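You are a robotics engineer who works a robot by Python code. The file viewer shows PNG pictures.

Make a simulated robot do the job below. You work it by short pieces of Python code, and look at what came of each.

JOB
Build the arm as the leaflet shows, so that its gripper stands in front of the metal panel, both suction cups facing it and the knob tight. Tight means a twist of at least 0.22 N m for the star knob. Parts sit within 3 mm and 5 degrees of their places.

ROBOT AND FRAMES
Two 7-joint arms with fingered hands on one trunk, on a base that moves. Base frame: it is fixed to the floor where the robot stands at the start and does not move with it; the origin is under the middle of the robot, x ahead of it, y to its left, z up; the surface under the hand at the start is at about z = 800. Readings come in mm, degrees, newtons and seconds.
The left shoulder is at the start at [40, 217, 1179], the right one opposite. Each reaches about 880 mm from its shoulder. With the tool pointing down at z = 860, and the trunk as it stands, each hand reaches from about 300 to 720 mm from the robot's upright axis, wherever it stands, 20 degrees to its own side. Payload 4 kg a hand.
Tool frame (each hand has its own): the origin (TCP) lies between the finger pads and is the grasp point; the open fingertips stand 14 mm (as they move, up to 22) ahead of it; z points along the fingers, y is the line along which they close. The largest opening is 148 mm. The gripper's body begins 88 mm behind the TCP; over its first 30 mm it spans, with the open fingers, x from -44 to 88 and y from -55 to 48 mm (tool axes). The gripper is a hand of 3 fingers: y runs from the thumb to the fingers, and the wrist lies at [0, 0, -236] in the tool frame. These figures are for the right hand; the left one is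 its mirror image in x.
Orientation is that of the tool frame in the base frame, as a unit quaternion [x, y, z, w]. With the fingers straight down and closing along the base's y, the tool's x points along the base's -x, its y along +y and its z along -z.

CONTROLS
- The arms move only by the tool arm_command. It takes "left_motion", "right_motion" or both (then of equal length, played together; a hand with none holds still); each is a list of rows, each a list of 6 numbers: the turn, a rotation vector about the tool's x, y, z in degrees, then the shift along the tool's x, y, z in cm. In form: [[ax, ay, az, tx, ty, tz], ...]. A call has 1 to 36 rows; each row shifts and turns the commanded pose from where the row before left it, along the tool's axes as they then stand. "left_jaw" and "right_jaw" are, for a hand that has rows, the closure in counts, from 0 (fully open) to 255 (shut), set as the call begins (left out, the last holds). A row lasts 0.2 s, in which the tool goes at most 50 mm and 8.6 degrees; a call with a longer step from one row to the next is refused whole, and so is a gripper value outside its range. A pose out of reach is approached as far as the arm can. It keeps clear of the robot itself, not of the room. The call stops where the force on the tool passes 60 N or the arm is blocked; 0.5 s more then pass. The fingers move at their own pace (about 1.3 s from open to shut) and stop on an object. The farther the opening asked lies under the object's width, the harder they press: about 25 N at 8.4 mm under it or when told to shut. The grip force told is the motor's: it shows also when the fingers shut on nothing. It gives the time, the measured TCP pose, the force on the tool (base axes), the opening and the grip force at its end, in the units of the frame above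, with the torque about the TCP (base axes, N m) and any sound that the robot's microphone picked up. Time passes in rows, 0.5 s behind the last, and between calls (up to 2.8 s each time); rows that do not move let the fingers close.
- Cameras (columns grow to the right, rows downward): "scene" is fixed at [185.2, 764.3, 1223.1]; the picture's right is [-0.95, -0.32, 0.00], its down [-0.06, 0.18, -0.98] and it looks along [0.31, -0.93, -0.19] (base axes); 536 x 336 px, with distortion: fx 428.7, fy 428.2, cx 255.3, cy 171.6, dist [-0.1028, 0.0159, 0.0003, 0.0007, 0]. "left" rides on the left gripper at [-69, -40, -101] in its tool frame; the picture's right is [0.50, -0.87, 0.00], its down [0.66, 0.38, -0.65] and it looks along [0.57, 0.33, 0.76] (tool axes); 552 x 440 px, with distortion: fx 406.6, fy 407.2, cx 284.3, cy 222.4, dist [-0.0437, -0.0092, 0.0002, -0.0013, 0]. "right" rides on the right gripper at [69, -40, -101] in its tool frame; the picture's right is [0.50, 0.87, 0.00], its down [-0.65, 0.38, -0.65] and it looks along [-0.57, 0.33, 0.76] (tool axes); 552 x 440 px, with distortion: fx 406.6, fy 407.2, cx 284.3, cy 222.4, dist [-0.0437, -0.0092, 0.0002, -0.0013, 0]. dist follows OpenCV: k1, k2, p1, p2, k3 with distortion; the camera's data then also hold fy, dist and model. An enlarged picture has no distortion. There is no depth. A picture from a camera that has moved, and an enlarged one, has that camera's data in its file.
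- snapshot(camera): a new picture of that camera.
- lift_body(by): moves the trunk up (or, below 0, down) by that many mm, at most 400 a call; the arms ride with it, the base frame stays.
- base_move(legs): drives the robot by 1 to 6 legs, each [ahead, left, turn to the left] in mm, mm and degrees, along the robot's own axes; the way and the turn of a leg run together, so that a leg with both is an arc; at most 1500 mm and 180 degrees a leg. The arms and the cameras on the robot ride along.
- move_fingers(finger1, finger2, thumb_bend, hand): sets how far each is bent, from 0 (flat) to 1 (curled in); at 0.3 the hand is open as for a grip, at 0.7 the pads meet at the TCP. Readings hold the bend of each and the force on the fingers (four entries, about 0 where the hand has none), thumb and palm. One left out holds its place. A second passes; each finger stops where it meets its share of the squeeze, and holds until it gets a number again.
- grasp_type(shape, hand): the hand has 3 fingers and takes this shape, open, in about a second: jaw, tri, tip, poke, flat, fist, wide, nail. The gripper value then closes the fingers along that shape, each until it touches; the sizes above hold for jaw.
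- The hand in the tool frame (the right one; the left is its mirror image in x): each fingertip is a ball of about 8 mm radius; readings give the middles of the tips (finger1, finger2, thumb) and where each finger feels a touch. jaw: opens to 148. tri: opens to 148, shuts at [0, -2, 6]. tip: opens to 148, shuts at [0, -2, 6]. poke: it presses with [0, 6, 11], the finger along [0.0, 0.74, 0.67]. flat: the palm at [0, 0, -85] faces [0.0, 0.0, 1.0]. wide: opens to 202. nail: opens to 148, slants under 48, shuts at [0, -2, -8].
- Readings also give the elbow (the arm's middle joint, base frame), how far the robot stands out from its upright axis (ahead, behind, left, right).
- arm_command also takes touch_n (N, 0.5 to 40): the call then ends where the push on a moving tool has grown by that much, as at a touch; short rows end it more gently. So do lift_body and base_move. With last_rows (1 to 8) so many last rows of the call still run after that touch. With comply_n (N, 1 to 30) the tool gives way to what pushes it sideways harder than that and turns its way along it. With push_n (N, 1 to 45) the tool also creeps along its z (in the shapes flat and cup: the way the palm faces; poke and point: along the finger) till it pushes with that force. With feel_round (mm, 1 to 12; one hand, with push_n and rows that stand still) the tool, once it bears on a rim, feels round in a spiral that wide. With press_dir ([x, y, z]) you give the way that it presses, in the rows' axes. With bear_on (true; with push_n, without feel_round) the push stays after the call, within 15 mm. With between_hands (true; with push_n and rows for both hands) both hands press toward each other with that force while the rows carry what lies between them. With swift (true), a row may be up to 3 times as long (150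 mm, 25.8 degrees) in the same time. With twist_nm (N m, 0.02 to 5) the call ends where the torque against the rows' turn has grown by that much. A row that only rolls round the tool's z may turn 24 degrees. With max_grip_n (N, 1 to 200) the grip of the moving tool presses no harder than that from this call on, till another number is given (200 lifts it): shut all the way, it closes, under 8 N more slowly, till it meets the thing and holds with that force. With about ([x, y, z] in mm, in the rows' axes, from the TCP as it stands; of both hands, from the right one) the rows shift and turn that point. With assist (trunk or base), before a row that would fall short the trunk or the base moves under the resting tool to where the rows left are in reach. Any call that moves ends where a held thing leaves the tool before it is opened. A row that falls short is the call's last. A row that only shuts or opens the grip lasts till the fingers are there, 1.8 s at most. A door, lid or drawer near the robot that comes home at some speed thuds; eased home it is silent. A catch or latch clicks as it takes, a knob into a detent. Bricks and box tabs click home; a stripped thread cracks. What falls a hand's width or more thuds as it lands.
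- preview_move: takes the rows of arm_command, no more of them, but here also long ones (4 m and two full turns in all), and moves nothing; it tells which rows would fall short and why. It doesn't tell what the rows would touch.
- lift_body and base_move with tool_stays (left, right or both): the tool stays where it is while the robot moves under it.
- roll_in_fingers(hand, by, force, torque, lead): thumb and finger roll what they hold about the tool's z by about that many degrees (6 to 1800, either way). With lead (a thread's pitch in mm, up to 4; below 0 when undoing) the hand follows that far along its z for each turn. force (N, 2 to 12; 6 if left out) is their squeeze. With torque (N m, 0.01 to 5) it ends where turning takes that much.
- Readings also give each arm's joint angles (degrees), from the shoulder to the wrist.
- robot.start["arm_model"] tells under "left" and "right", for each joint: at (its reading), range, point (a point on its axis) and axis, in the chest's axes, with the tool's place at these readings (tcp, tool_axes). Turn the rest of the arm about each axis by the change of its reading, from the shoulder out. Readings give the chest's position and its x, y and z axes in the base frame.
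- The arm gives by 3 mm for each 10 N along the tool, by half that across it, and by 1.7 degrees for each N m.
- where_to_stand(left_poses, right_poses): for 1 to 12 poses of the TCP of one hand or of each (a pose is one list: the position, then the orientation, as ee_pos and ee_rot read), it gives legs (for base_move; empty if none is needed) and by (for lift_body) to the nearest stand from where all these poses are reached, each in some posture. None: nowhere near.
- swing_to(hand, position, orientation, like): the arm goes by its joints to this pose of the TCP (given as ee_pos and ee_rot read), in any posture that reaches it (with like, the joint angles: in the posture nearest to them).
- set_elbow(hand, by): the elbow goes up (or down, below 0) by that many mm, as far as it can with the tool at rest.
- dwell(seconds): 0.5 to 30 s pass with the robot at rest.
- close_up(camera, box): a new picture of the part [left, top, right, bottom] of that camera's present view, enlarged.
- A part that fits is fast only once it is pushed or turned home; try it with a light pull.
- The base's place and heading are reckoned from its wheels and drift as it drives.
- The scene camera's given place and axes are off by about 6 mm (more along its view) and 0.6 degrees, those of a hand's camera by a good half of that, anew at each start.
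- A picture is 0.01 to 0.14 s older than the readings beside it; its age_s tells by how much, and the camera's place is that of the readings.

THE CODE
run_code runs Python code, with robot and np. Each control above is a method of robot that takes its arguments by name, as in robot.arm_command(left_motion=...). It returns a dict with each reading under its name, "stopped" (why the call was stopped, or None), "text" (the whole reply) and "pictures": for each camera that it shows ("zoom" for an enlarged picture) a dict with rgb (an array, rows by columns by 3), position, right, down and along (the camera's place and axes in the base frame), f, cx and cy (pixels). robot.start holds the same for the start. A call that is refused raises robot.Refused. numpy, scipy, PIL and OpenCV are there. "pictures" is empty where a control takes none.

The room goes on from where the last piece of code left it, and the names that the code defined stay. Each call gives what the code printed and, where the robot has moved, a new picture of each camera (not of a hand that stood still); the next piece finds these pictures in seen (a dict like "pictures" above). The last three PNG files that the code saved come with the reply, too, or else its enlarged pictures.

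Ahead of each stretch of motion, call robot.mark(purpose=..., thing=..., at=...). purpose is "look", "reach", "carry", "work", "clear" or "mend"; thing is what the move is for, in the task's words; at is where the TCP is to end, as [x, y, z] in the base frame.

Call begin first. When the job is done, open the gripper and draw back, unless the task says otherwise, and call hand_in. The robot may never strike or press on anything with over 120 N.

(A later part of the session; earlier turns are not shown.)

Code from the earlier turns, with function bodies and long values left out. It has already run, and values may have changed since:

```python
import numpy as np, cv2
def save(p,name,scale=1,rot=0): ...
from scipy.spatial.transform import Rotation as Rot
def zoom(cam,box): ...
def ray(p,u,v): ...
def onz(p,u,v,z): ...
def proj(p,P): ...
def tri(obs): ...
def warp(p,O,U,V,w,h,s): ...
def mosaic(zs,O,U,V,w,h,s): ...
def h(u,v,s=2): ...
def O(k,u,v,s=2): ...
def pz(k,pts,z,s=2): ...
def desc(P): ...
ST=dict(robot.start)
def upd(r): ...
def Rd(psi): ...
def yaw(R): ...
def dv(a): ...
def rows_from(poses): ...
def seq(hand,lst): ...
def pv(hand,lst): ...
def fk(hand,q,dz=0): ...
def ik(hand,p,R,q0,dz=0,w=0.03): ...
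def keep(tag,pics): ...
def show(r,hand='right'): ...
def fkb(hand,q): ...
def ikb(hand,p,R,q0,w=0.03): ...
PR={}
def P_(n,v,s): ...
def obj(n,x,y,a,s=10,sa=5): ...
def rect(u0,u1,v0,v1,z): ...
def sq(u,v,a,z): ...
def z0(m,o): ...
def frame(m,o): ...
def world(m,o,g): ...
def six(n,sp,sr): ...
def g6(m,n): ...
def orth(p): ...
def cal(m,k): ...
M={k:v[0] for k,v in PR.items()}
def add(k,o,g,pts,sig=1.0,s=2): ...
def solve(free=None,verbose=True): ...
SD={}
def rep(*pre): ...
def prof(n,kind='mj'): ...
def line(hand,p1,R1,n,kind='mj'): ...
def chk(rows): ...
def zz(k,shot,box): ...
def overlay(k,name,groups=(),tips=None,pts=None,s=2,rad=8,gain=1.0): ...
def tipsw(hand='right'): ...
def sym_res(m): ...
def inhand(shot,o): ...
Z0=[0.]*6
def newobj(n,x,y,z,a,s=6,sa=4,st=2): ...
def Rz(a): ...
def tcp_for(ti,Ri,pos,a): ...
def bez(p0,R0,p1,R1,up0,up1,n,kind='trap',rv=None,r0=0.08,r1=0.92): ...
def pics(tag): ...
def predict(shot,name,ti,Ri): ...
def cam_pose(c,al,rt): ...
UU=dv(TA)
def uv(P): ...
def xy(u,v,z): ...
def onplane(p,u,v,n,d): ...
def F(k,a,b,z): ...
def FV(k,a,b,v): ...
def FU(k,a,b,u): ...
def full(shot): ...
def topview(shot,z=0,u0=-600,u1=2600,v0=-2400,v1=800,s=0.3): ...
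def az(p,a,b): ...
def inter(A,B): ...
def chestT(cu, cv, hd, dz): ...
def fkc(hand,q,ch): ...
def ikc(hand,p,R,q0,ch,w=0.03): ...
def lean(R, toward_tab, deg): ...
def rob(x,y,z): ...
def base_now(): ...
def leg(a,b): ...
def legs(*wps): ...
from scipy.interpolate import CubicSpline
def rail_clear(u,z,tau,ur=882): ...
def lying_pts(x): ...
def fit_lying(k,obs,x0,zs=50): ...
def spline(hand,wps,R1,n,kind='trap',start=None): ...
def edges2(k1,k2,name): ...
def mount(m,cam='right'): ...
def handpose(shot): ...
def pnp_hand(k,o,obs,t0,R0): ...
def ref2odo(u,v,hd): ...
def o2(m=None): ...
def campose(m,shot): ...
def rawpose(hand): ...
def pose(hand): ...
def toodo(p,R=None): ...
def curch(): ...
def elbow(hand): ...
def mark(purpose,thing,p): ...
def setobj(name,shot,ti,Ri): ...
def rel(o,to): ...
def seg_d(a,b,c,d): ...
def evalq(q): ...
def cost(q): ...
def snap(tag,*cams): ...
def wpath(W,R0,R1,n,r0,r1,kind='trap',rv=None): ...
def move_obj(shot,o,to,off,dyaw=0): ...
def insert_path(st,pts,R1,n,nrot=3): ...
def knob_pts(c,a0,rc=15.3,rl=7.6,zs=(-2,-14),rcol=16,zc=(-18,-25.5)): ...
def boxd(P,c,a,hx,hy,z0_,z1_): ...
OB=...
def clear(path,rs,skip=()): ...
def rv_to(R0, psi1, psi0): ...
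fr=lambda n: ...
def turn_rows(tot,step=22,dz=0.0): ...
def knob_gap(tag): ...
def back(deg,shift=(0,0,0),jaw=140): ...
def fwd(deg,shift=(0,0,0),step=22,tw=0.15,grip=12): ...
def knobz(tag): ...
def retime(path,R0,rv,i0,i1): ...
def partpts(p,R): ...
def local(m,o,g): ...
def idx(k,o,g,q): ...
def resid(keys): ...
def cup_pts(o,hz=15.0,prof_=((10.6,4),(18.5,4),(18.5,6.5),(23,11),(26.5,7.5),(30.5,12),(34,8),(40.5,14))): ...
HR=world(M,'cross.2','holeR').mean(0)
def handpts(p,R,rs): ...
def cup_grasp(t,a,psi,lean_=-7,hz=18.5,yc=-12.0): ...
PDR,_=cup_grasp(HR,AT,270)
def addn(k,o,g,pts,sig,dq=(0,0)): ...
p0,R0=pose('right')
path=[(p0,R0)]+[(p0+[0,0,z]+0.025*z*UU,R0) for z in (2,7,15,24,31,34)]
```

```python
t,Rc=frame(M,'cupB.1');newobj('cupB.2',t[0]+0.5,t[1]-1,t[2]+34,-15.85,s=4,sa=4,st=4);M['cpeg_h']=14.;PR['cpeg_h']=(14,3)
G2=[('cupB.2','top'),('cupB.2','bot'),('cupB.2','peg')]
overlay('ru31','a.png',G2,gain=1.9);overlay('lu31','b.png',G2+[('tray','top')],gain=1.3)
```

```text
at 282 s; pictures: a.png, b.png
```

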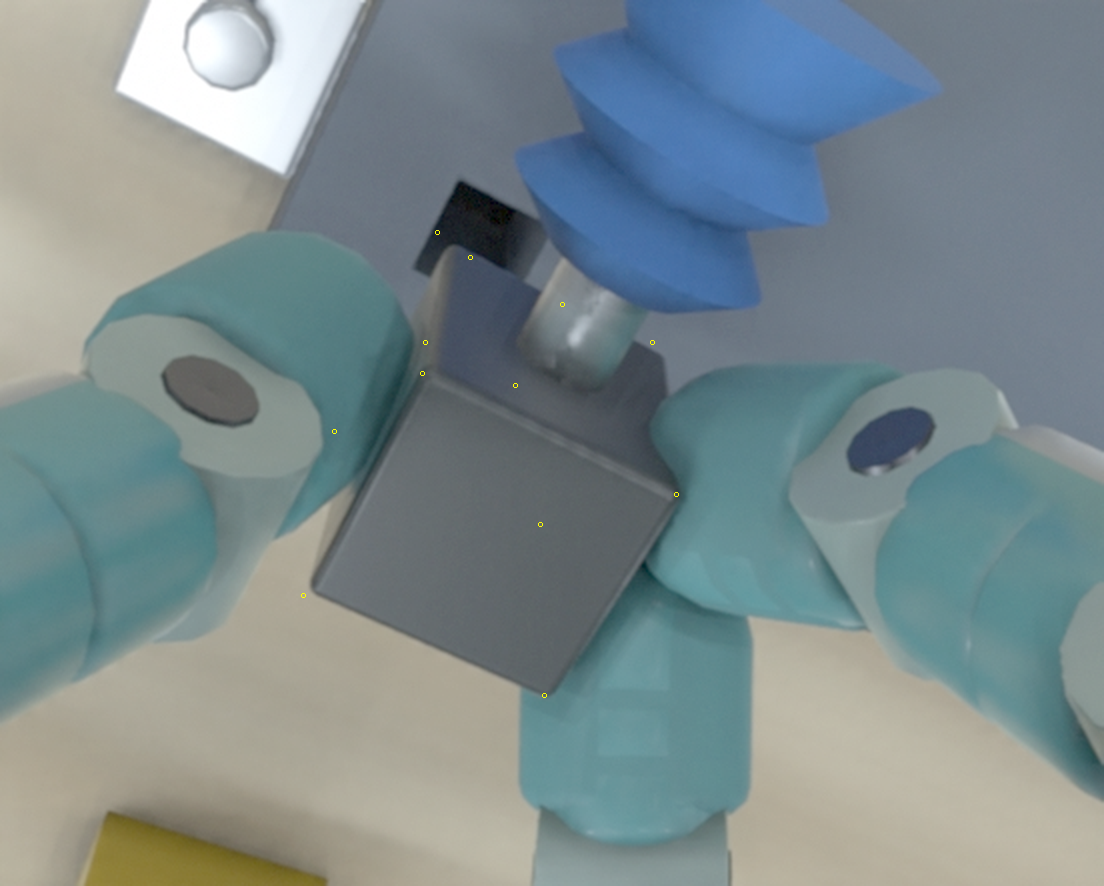

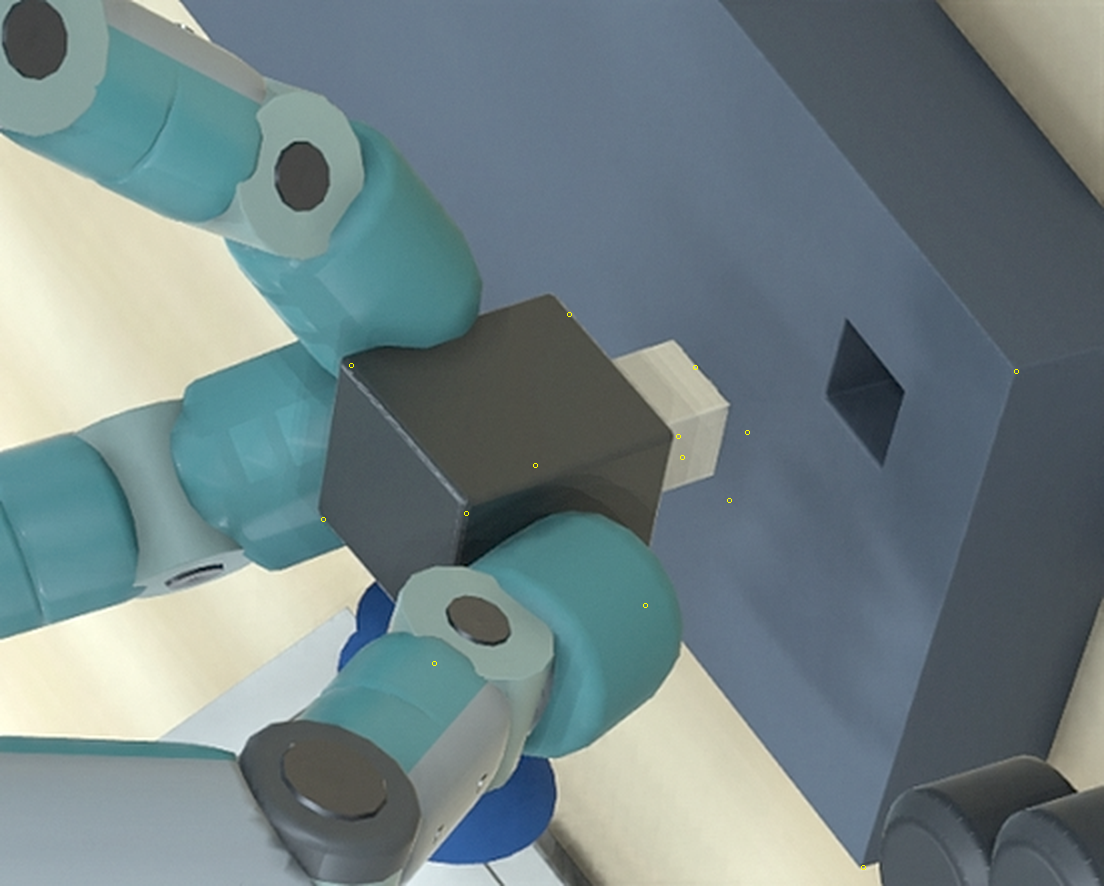

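```python
addn('ru31','cupB.2','top',[(432,372),(681,494),(550,698),(309,588)],1.3,(7,-2))
addn('ru31','cupB.2','bot',[(451,242),(663,353)],1.6,(12,10))
addn('lu31','cupB.2','top',[(342,357),(468,502),(318,509)],1.2,(-4,-10))
addn('lu31','cupB.2','bot',[(551,292),(674,434)],1.2,(-13,-22))
addn('lu31','cupB.2','peg',[(674,340),(730,405),(714,476)],1.2,(-18,-26))
add('lu31','tray','top',[(1014,368),(862,866)],1.5)
for i in range(3): PR['u31_right_p%d'%i]=(0,1.5);PR['u31_left_p%d'%i]=(0,1.0)
solve(free=lambda n:n.startswith(('u31_','cupB.2','cpeg')),verbose=False);resid(('ru31','lu31'))
print({k:(round(float(M[k]),2),round(float(SD[k]),2)) for k in M if k.startswith(('cupB.2','cpeg'))})
ti,Ri=inhand('u31_right','cupB.2');print(ti)
tH,RH=frame(M,'cross.2')
PF,RF=tcp_for(ti,Ri,HR,M['cross.2_a']);print(uv(PF),uv(RF.as_matrix()[:,2]).round(3).tolist(),yaw(RF))
print('closed',end=' ');clear([(PF,RF)],(10,10,27));print('open',end=' ');clear([(PF,RF)],(20,20,38))
overlay('ru31','a.png',G2,gain=1.9);overlay('lu31','b.png',G2+[('tray','top')],gain=1.3)
```

```text
{'cpeg_a': (5.04, 0.11), 'cpeg_h': (13.15, 0.28), 'cupB.2_x': (475.17, 0.7), 'cupB.2_y': (-152.24, 0.99), 'cupB.2_z': (859.57, 0.73), 'cupB.2_a': (-15.88, 0.32), 'cupB.2_rx': (-2.63, 0.3), 'cupB.2_ry': (1.15, 0.36)}
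[-2.4 -9.6 24.2]
[442.4 270.3 949.4] [0.129, 0.04, -0.991] 254.06467017150328
closed {'beam': (34.7, 0), 'panel': (12.9, 0), 'box': (10.4, 0), 'stem': (20.0, 0), 'bar': (8.7, 0)}
open {'beam': (30.3, 0), 'panel': (8.2, 0), 'box': (9.5, 0), 'stem': (15.9, 0), 'bar': (8.8, 0)}
at 282 s; pictures: a.png, b.png
```

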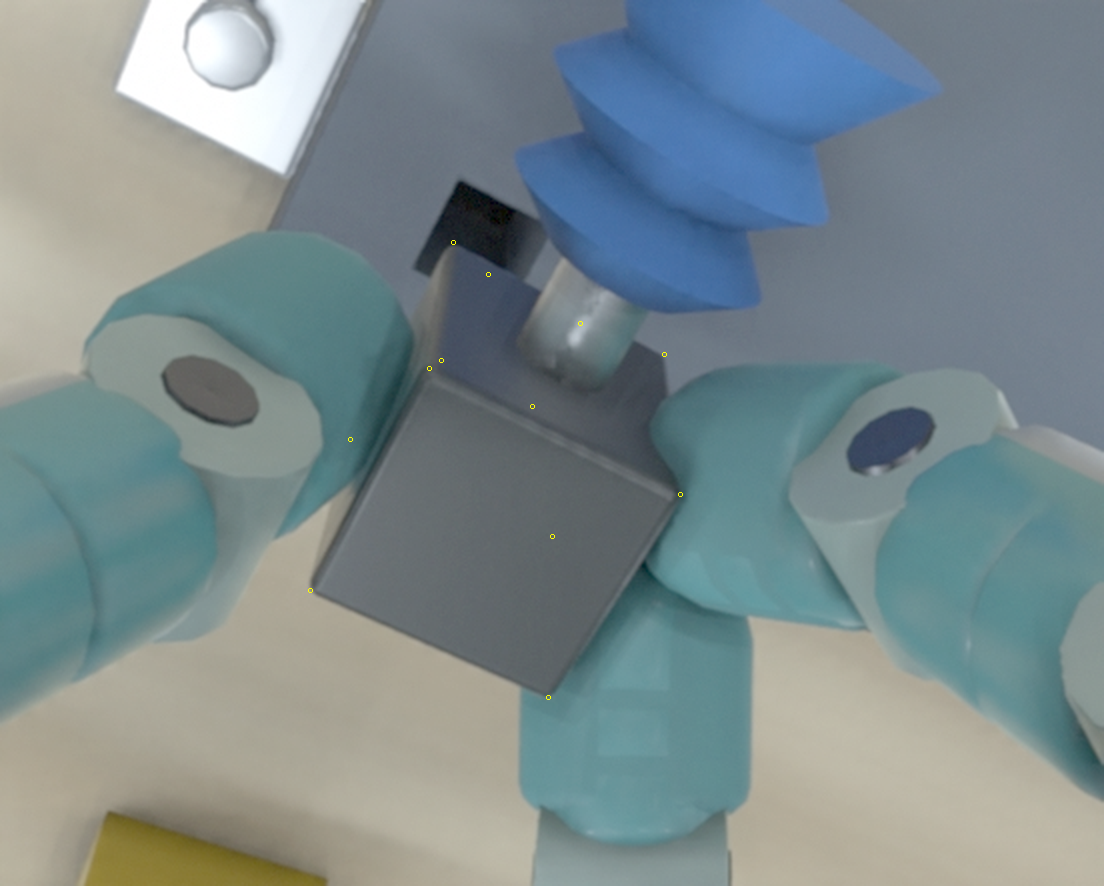

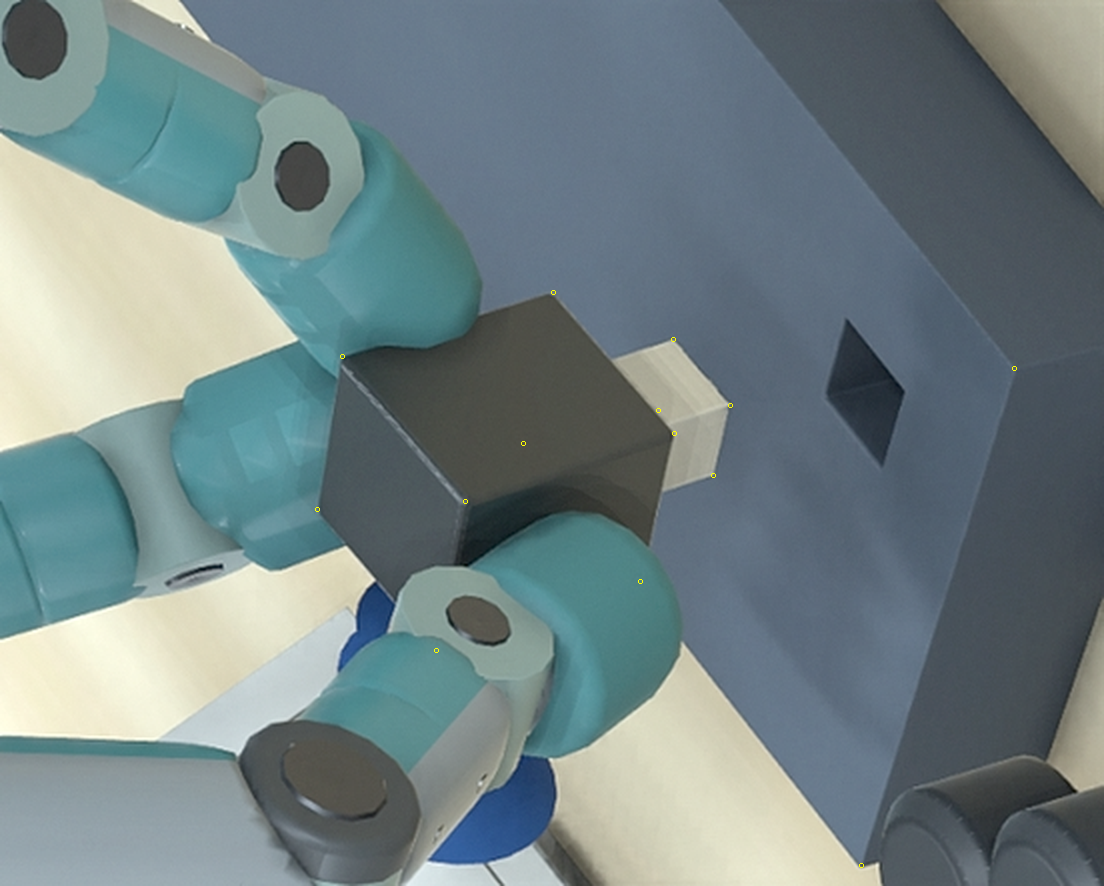

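```python
def cuppts(p,R,ti,Ri):
    L=[[x,y,z] for x in(-11,11) for y in(-11,11) for z in(0,28)]+[[x,y,-13.5] for x in(-5,5) for y in(-5,5)]+[[44,14*np.cos(a),15+14*np.sin(a)] for a in np.linspace(0,6.28,12)]
    P=p+R.apply(ti+Ri.apply(L));return np.c_[P,np.zeros(len(P))]
p0,R0=pose('right')
PH=PF+[0,0,20.5]
W=np.array([p0,xy(494,-15,925),xy(476,40,975),xy(452,130,1003),xy(441,215,1003),xy(441.5,260,988),PH])
s=np.r_[0,np.cumsum(np.linalg.norm(np.diff(W,axis=0),axis=1))];L=s[-1]
fp=CubicSpline(s,W,bc_type=((1,[0,0,1.]),(1,[0,0,-1.])))
st=np.r_[3,9,16,22,np.full(9,27.),24,19,14,9,4];st*=L/st.sum()
rv=(RF*R0.inv()).as_rotvec();sr=np.clip(np.cumsum(st)/L*1.5,0,1)
path=[(p0,R0)]+[(fp(x),Rot.from_rotvec(rv*y)*R0) for x,y in zip(np.cumsum(st),sr)]
rows=chk(rows_from(path));clear(path,(10,10,27),skip=('cupB','cupBb'))
pc={n:round(float(min(boxd(cuppts(p,R,ti,Ri),*o).min() for p,R in path)),1) for n,o in OB.items() if n in('knob','panel','bar','box','beam')};print(pc)
assert pc['panel']>8 and pc['knob']>15
print(robot.preview_move(right_motion=rows)['text'][:30])
mark('carry','suction cup',PH)
r=show(robot.arm_command(right_motion=rows))
snap('u32','scene','right','left')
setobj('cupB.3','u32_right',ti,Ri)
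G3=[('cupB.3','top'),('cupB.3','bot'),('cupB.3','peg'),('cross.2','top'),('cross.2','holeR'),('cross.2','bot')]
zz('ru32','u32_right',[130,40,400,255]);overlay('ru32','a.png',G3,gain=1.6)
zz('lu32','u32_left',[255,175,335,239]);overlay('lu32','b.png',G3,gain=1.2)
zz('su32','u32_scene',[165,240,215,280]);overlay('su32','c.png',G3,gain=1.4)
```

```text
rows 18 max turn 0.3 max step 28.0
{'panel': (12.9, 18), 'box': (22.6, 18), 'bar': (29.2, 18)}
{'beam': 36.4, 'panel': 15.7, 'knob': 32.1, 'box': 26.9, 'bar': 7.0}
every row is in reach
right fi
stopped None | t 286.0 | pos [498.6 141.  969.9] yaw 254.16 zaxis [ 135.3    8.1 -990.8] F [0.2, 0.9, -0.9] T [-0.01, 0.01, -0.03]
  gap 19.6 grip 6.3 ff [3.7, 3.3, 0.0, 0.1, 6.3, 0.0] tips [[8.1, 7.0, 5.9], [-8.7, 7.8, 5.3], [-0.5, -25.5, 10.2]] q [95.9, 17.7, -94.0, 94.2, -126.1, 105.8, -12.5]
   right_touch : [[8.1, 0.7, 6.2], [-7.9, 0.5, 5.7], [0.2, -20.9, 9.1]]
   right joints allow a turn about the tool's z of : [210.0, -160.0]
at 286 s; pictures: scene, right, a.png, b.png, c.png
```

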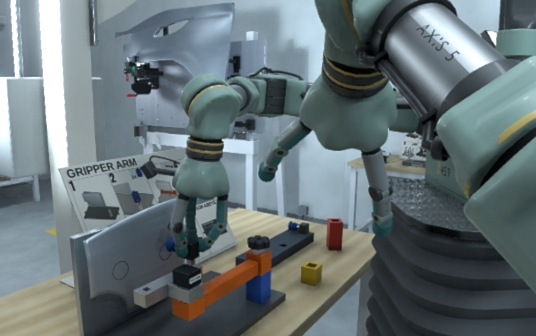

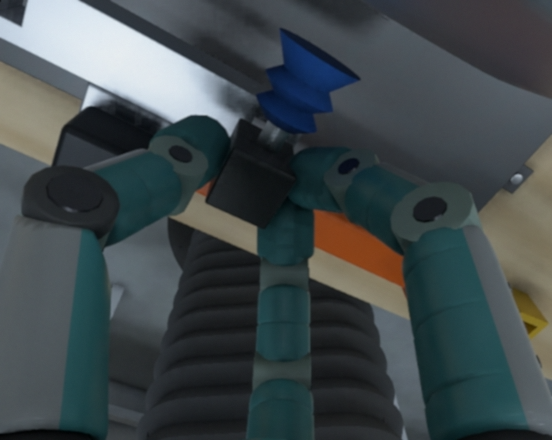

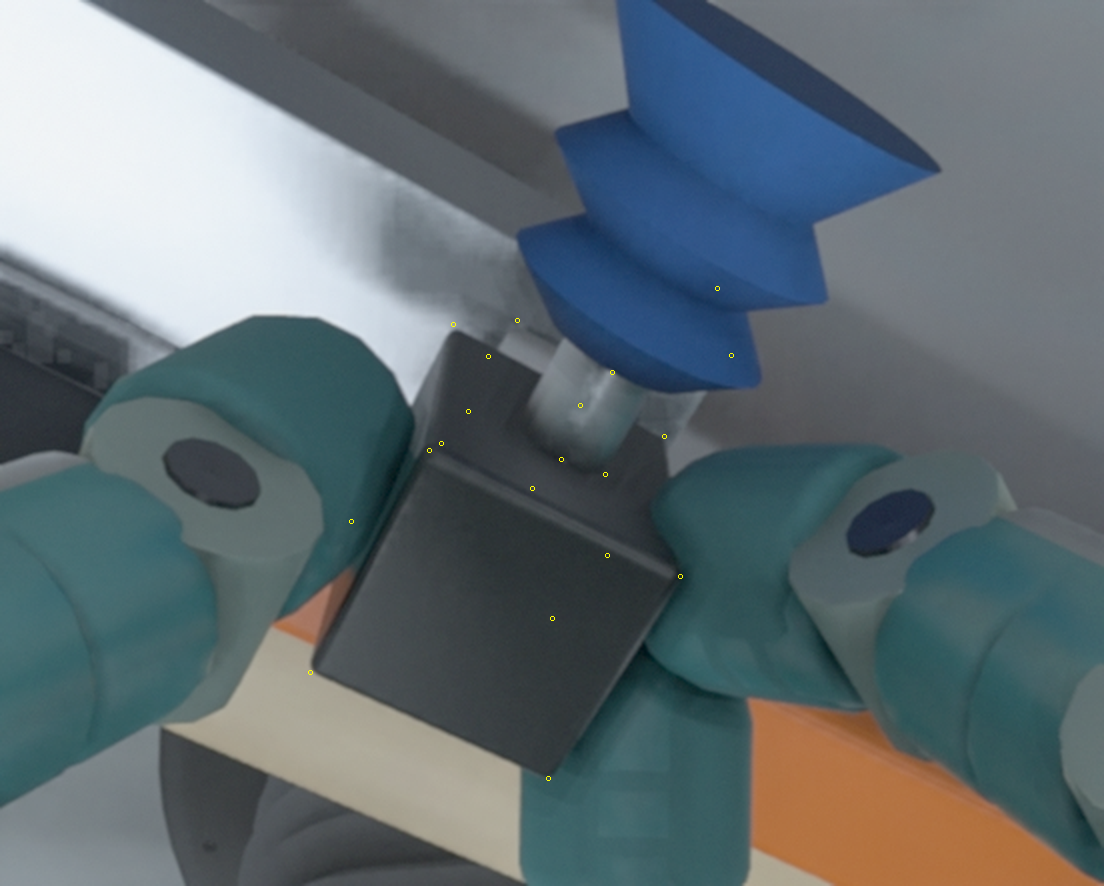

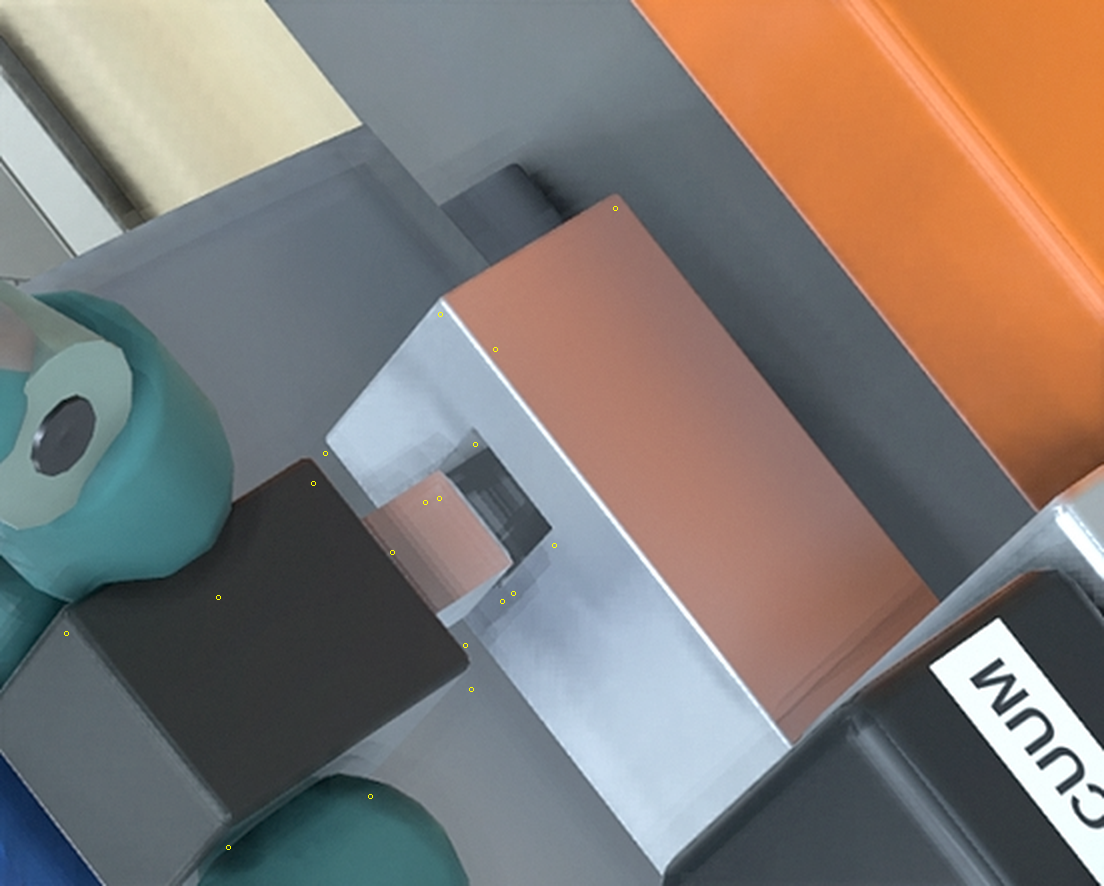

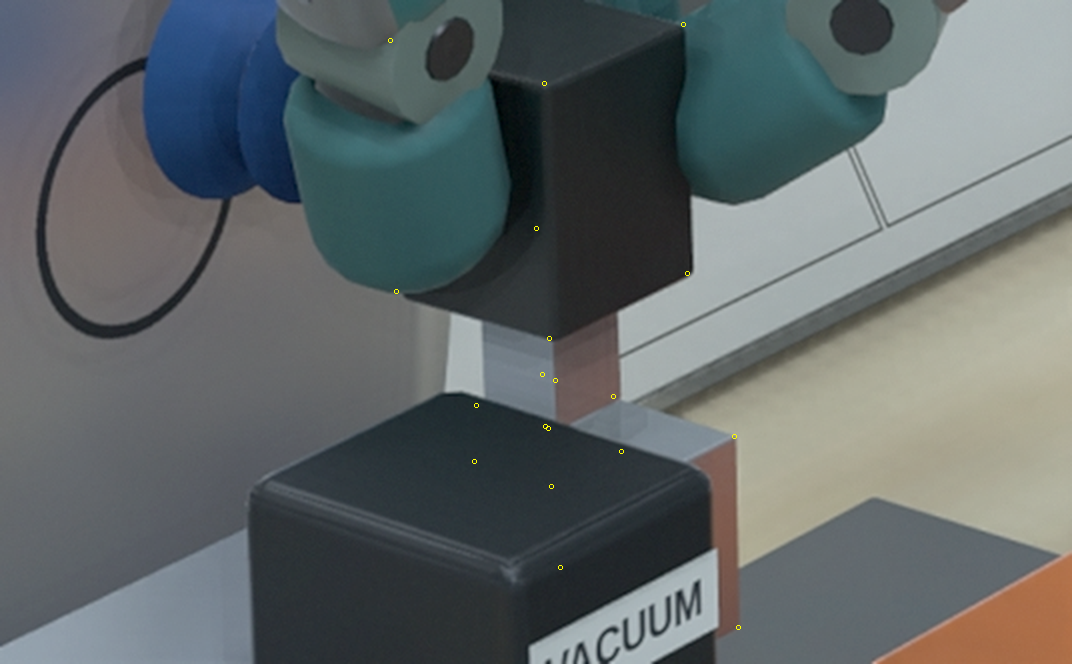

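```python
addn('ru32','cupB.3','top',[(432,454),(681,576),(550,780),(309,670)],1.3)
addn('ru32','cupB.3','bot',[(452,326),(663,436)],1.6)
addn('lu32','cross.2','top',[(443,299),(325,440)],1.0,(0,-14));addn('lu32','cross.2','bot',[(617,194)],1.0,(0,-14))
addn('lu32','cross.2','holeR',[(474,428),(554,528)],1.3,(0,-15))
addn('lu32','cupB.3','peg',[(439,470),(513,564)],1.0,(0,-28))
addn('lu32','cupB.3','bot',[(309,455),(471,661)],1.2,(0,-28));addn('lu32','cupB.3','top',[(66,607),(228,820)],1.2,(0,-28))
addn('su32','cupB.3','bot',[(554,342),(693,274),(403,296)],1.2,(5,2));addn('su32','cupB.3','top',[(548,85),(686,24)],1.2,(4,0))
addn('su32','cupB.3','peg',[(620,398)],1.2,(6,0))
addn('su32','cross.2','top',[(736,437)],1.0)
zz('ru32f','u32_right',[0,0,276,220]);overlay('ru32f','a.png',[('cross.2',g) for g in ('top','holeL','stop','bot')],gain=1.3)
for i in range(3): PR['u32_right_p%d'%i]=(0,1.5);PR['u32_left_p%d'%i]=(0,1.5)
solve(free=lambda n:n.startswith(('u32_','cupB.3')),verbose=False);resid(('ru32','lu32','su32'))
rel('cupB.3','cross.2');pb=RH.T@(world(M,'cupB.3','peg').mean(0)-HR);print('peg bottom from hole',pb.round(2).tolist(),{k:round(float(SD[k]),2) for k in M if k.startswith('cupB.3')})
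overlay('lu32','b.png',G3,gain=1.2);overlay('su32','c.png',G3,gain=1.4)
```

```text
cupB.3 in cross.2 [ 37.6 -48.8  41.5] rot [0.13, 0.52, 0.14]
peg bottom from hole [-1.81, 1.17, 6.77] {'cupB.3_x': 0.16, 'cupB.3_y': 0.19, 'cupB.3_z': 0.14, 'cupB.3_a': 0.32, 'cupB.3_rx': 0.2, 'cupB.3_ry': 0.26}
at 286 s; pictures: a.png, b.png, c.png
```

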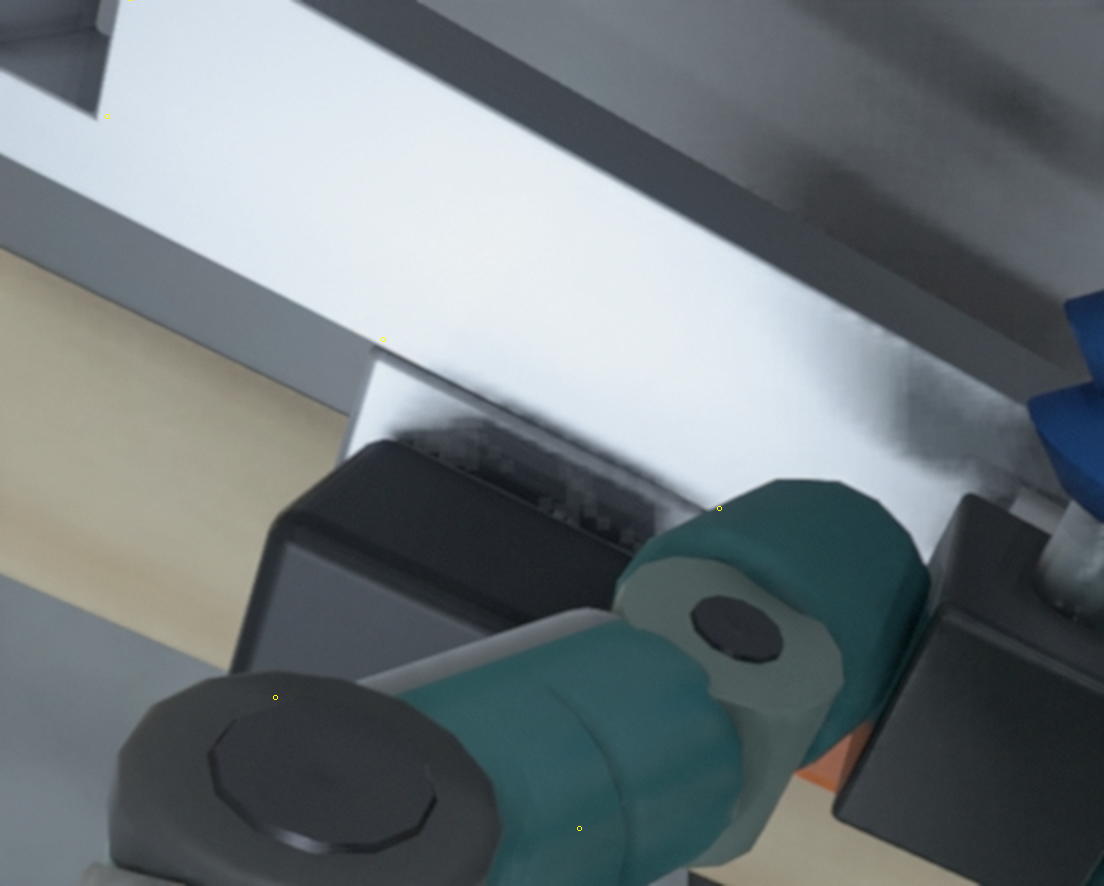

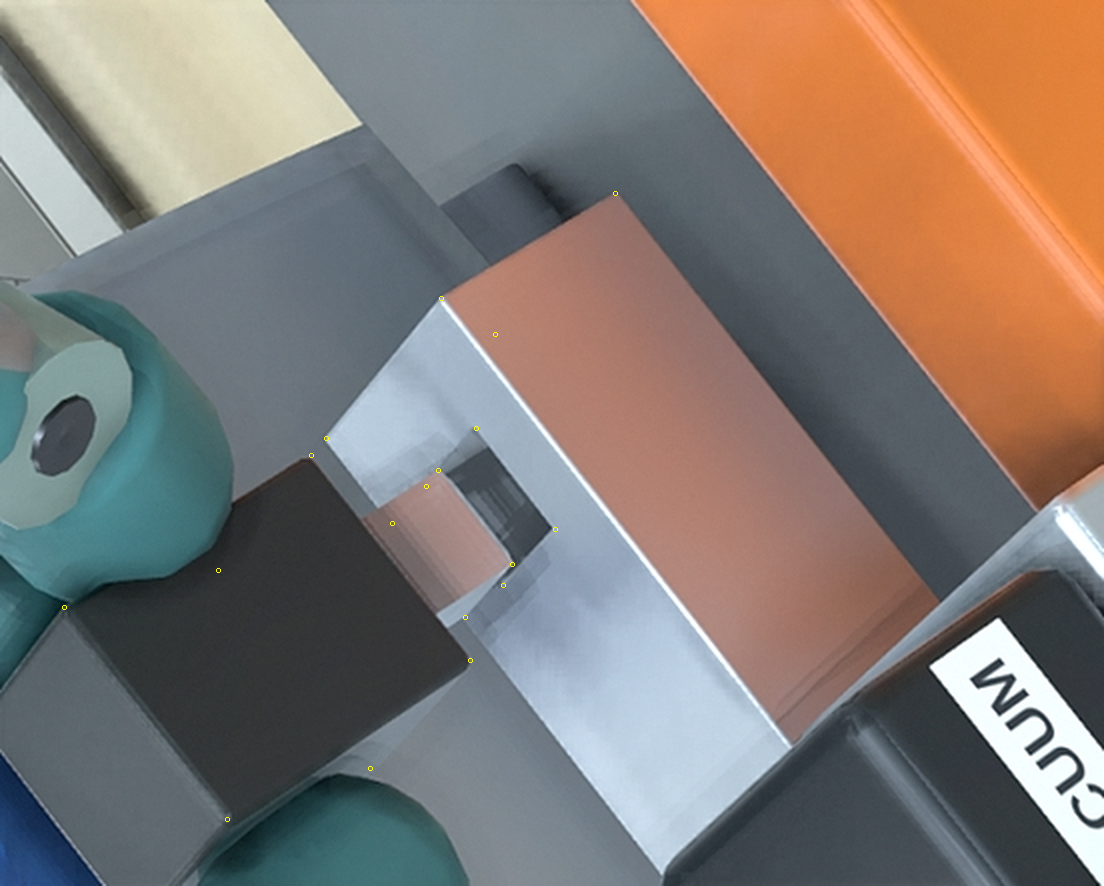

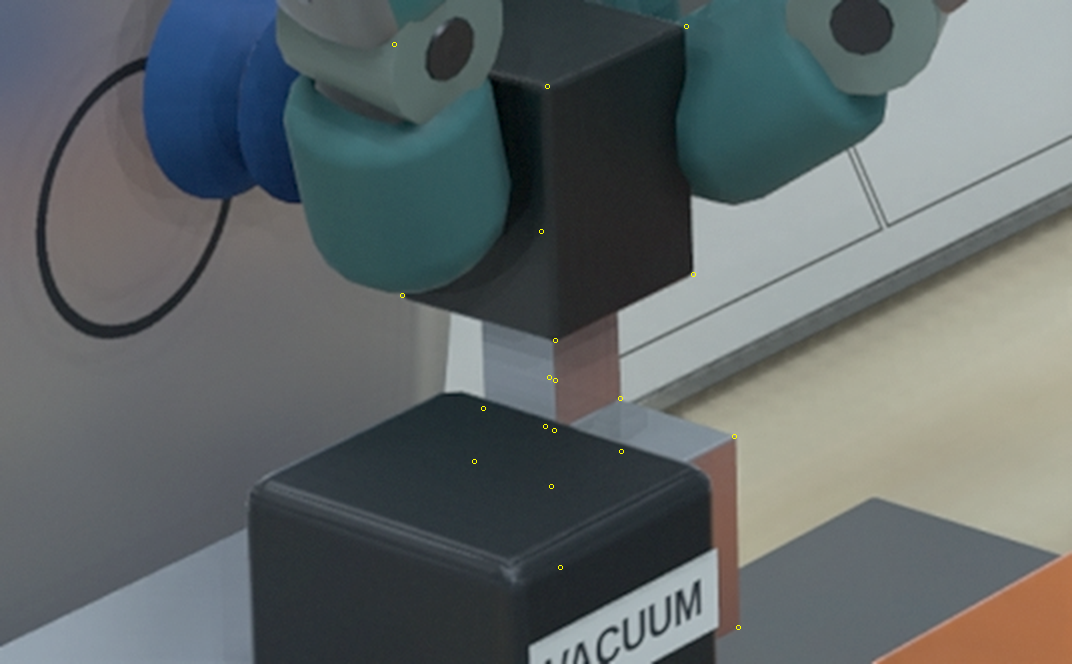

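```python
p0,R0=pose('right');d=RH@np.array([-pb[0],-pb[1],0])
zs=[1,2.8,4.8,6.8,8.8,11.5,14.5,17,19,20.5,22,23];fs=[0.55,0.9,1]+[1]*9
path=[(p0,R0)]+[(p0+d*f-[0,0,z],R0) for f,z in zip(fs,zs)]
mark('carry','suction cup',p0+d-[0,0,20])
r=show(robot.arm_command(right_motion=chk(rows_from(path)),touch_n=3.5))
print('went',p0[2]-pose('right')[0][2])
snap('u33','scene','right','left')
newobj('cupB.4',HR[0],HR[1],HR[2],M['cross.2_a'],s=2,sa=3,st=3)
G4=[('cupB.4','top'),('cupB.4','bot'),('cross.2','top')]
zz('ru33','u33_right',[130,40,400,255]);edges2('ru32','ru33','a.png')
zz('lu33','u33_left',[255,175,335,239]);overlay('lu33','b.png',G4,gain=1.2)
zz('su33','u33_scene',[160,240,215,285]);overlay('su33','c.png',G4,gain=1.4)
```

```text
rows 12 max turn 0.0 max step 3.0
stopped stopped in row 9 (right hand): the force on the tool changed by as much as was asked; the commanded pose now lies on the row's line, as far along as the tool got | t 288.3 | pos [500.8 141.  958.5] yaw 254.27 zaxis [ 133.3    8.4 -991. ] F [0.7, -0.4, -1.7] T [0.03, 0.0, 0.02]
  gap 19.6 grip 6.8 ff [3.5, 3.1, 0.1, 0.0, 6.5, 0.0] tips [[8.1, 7.0, 5.9], [-7.0, 6.8, 6.1], [-0.5, -25.5, 10.2]] q [94.7, 18.0, -94.5, 94.3, -126.7, 104.7, -12.1]
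   right_touch : [[7.8, 1.6, 5.8], [-7.8, 1.9, 5.6], [-0.1, -20.9, 8.6]]
   right joints allow a turn about the tool's z of : [210.0, -170.0]
   stopped in row 9 (right hand) : the force on the tool changed by as much as was asked; the commanded pose now lies on the row's line, as far along as the tool got
went 11.399999999999977
at 288 s; pictures: scene, right, a.png, b.png, c.png
```

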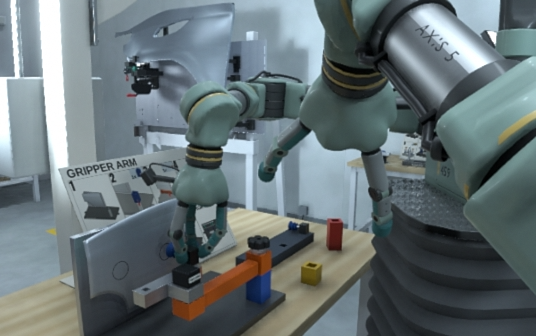

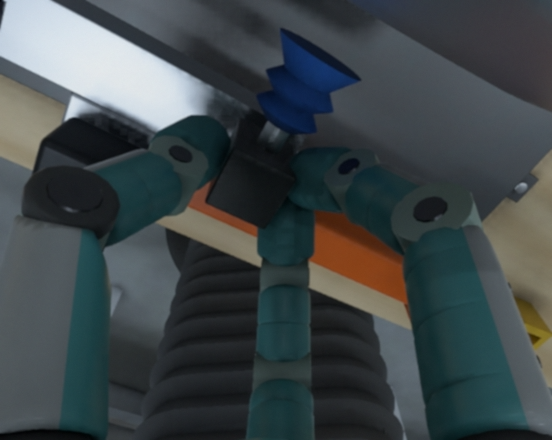

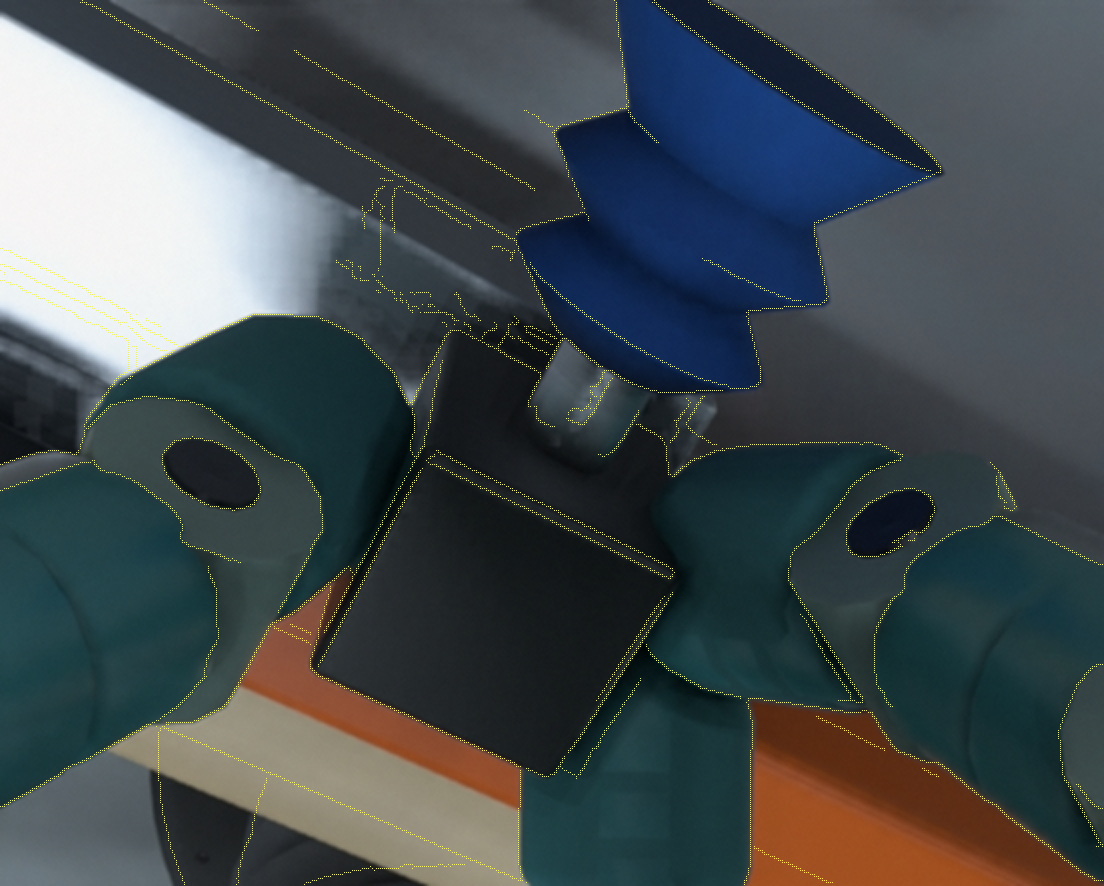

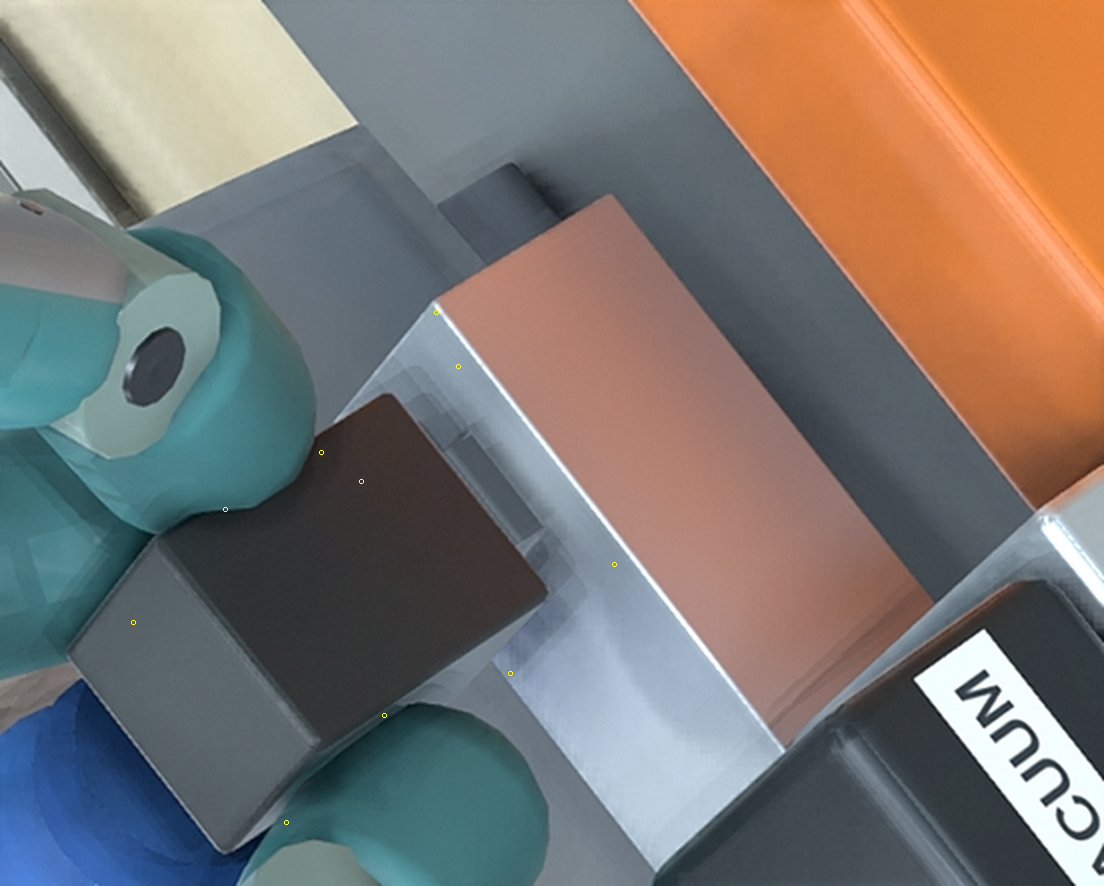

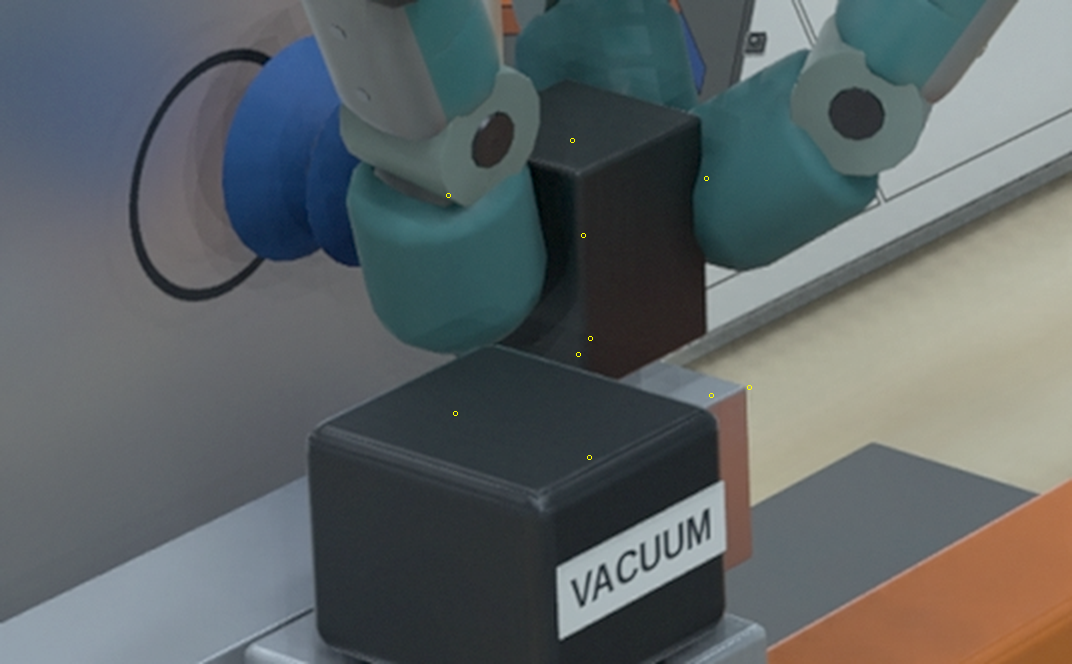

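```python
GX=[('cross.2',g) for g in ('top','bot','holeL','box')]+[('beam.5',g) for g in('stop','sbot')]
zz('su33b','u33_scene',[130,255,220,330]);edges2('su25','su33b','a.png')
zz('lu33b','u33_left',[270,165,400,305]);edges2('lu25','lu33b','b.png')
```

```text
at 288 s; pictures: a.png, b.png
```

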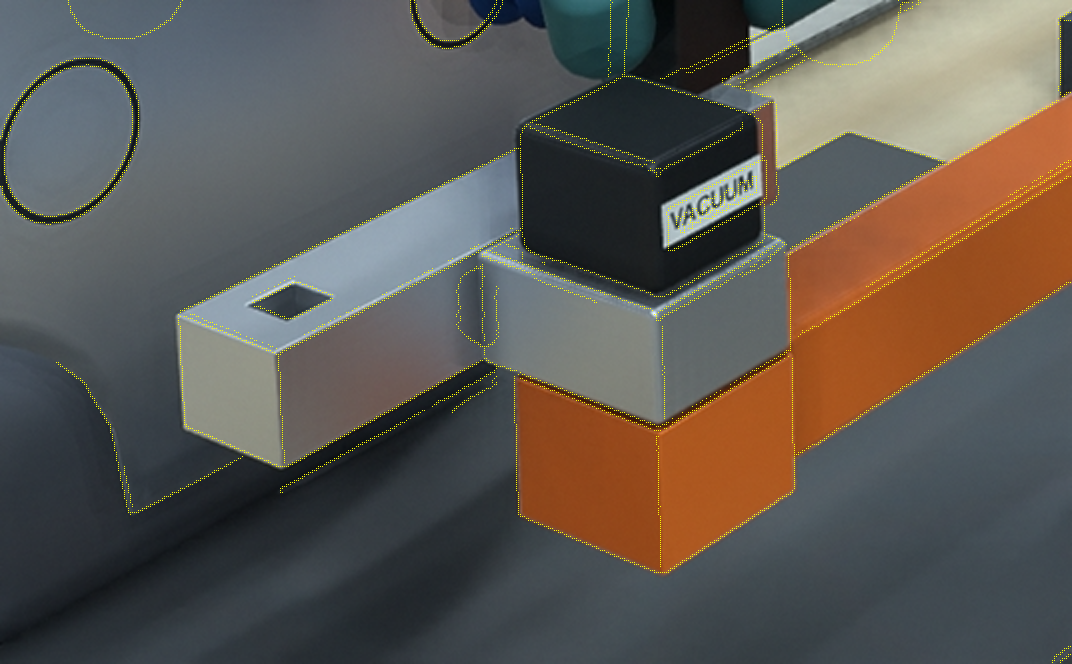

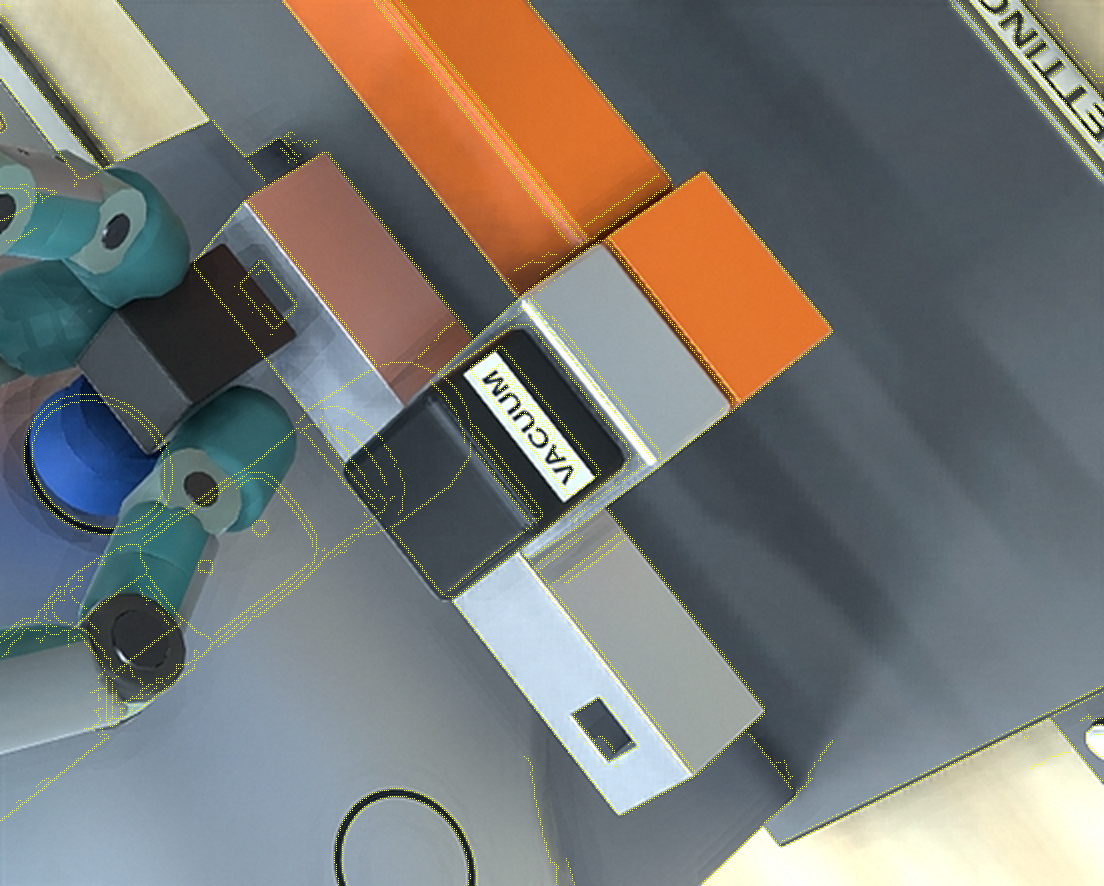

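```python
p0,R0=pose('right')
zs=[1.5,4,6.5,8.5,10,11]
path=[(p0,R0)]+[(p0+0.2*UU-[0,0,z],R0) for z in zs]
r=show(robot.arm_command(right_motion=chk(rows_from(path))+[Z0,Z0],touch_n=4.5))
print('went',p0[2]-pose('right')[0][2])
snap('u34','scene','right','left')
zz('ru34','u34_right',[130,40,400,255]);edges2('ru32','ru34','a.png')
zz('lu34','u34_left',[255,175,335,239]);overlay('lu34','b.png',G4,gain=1.2)
zz('su34','u34_scene',[160,240,215,285]);overlay('su34','c.png',G4,gain=1.4)
```

```text
rows 6 max turn 0.0 max step 2.5
stopped stopped in row 4 (right hand): the force on the tool changed by as much as was asked; the commanded pose now lies on the row's line, as far along as the tool got | t 289.6 | pos [501.6 139.3 954.5] yaw 254.42 zaxis [ 135.4   10.4 -990.7] F [1.0, 0.4, 0.1] T [0.01, 0.0, 0.03]
  gap 19.7 grip 6.8 ff [3.7, 3.0, 0.0, 0.0, 6.8, 0.0] tips [[8.1, 7.0, 5.9], [-7.0, 6.8, 6.1], [-0.5, -25.5, 10.2]] q [94.5, 18.1, -94.7, 94.3, -126.8, 104.4, -12.0]
   right_touch : [[7.2, 1.3, 5.8], [-6.5, 2.1, 6.0], [-0.2, -20.5, 9.1]]
   right joints allow a turn about the tool's z of : [210.0, -170.0]
   stopped in row 4 (right hand) : the force on the tool changed by as much as was asked; the commanded pose now lies on the row's line, as far along as the tool got
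went 4.0
at 290 s; pictures: scene, a.png, b.png, c.png
```

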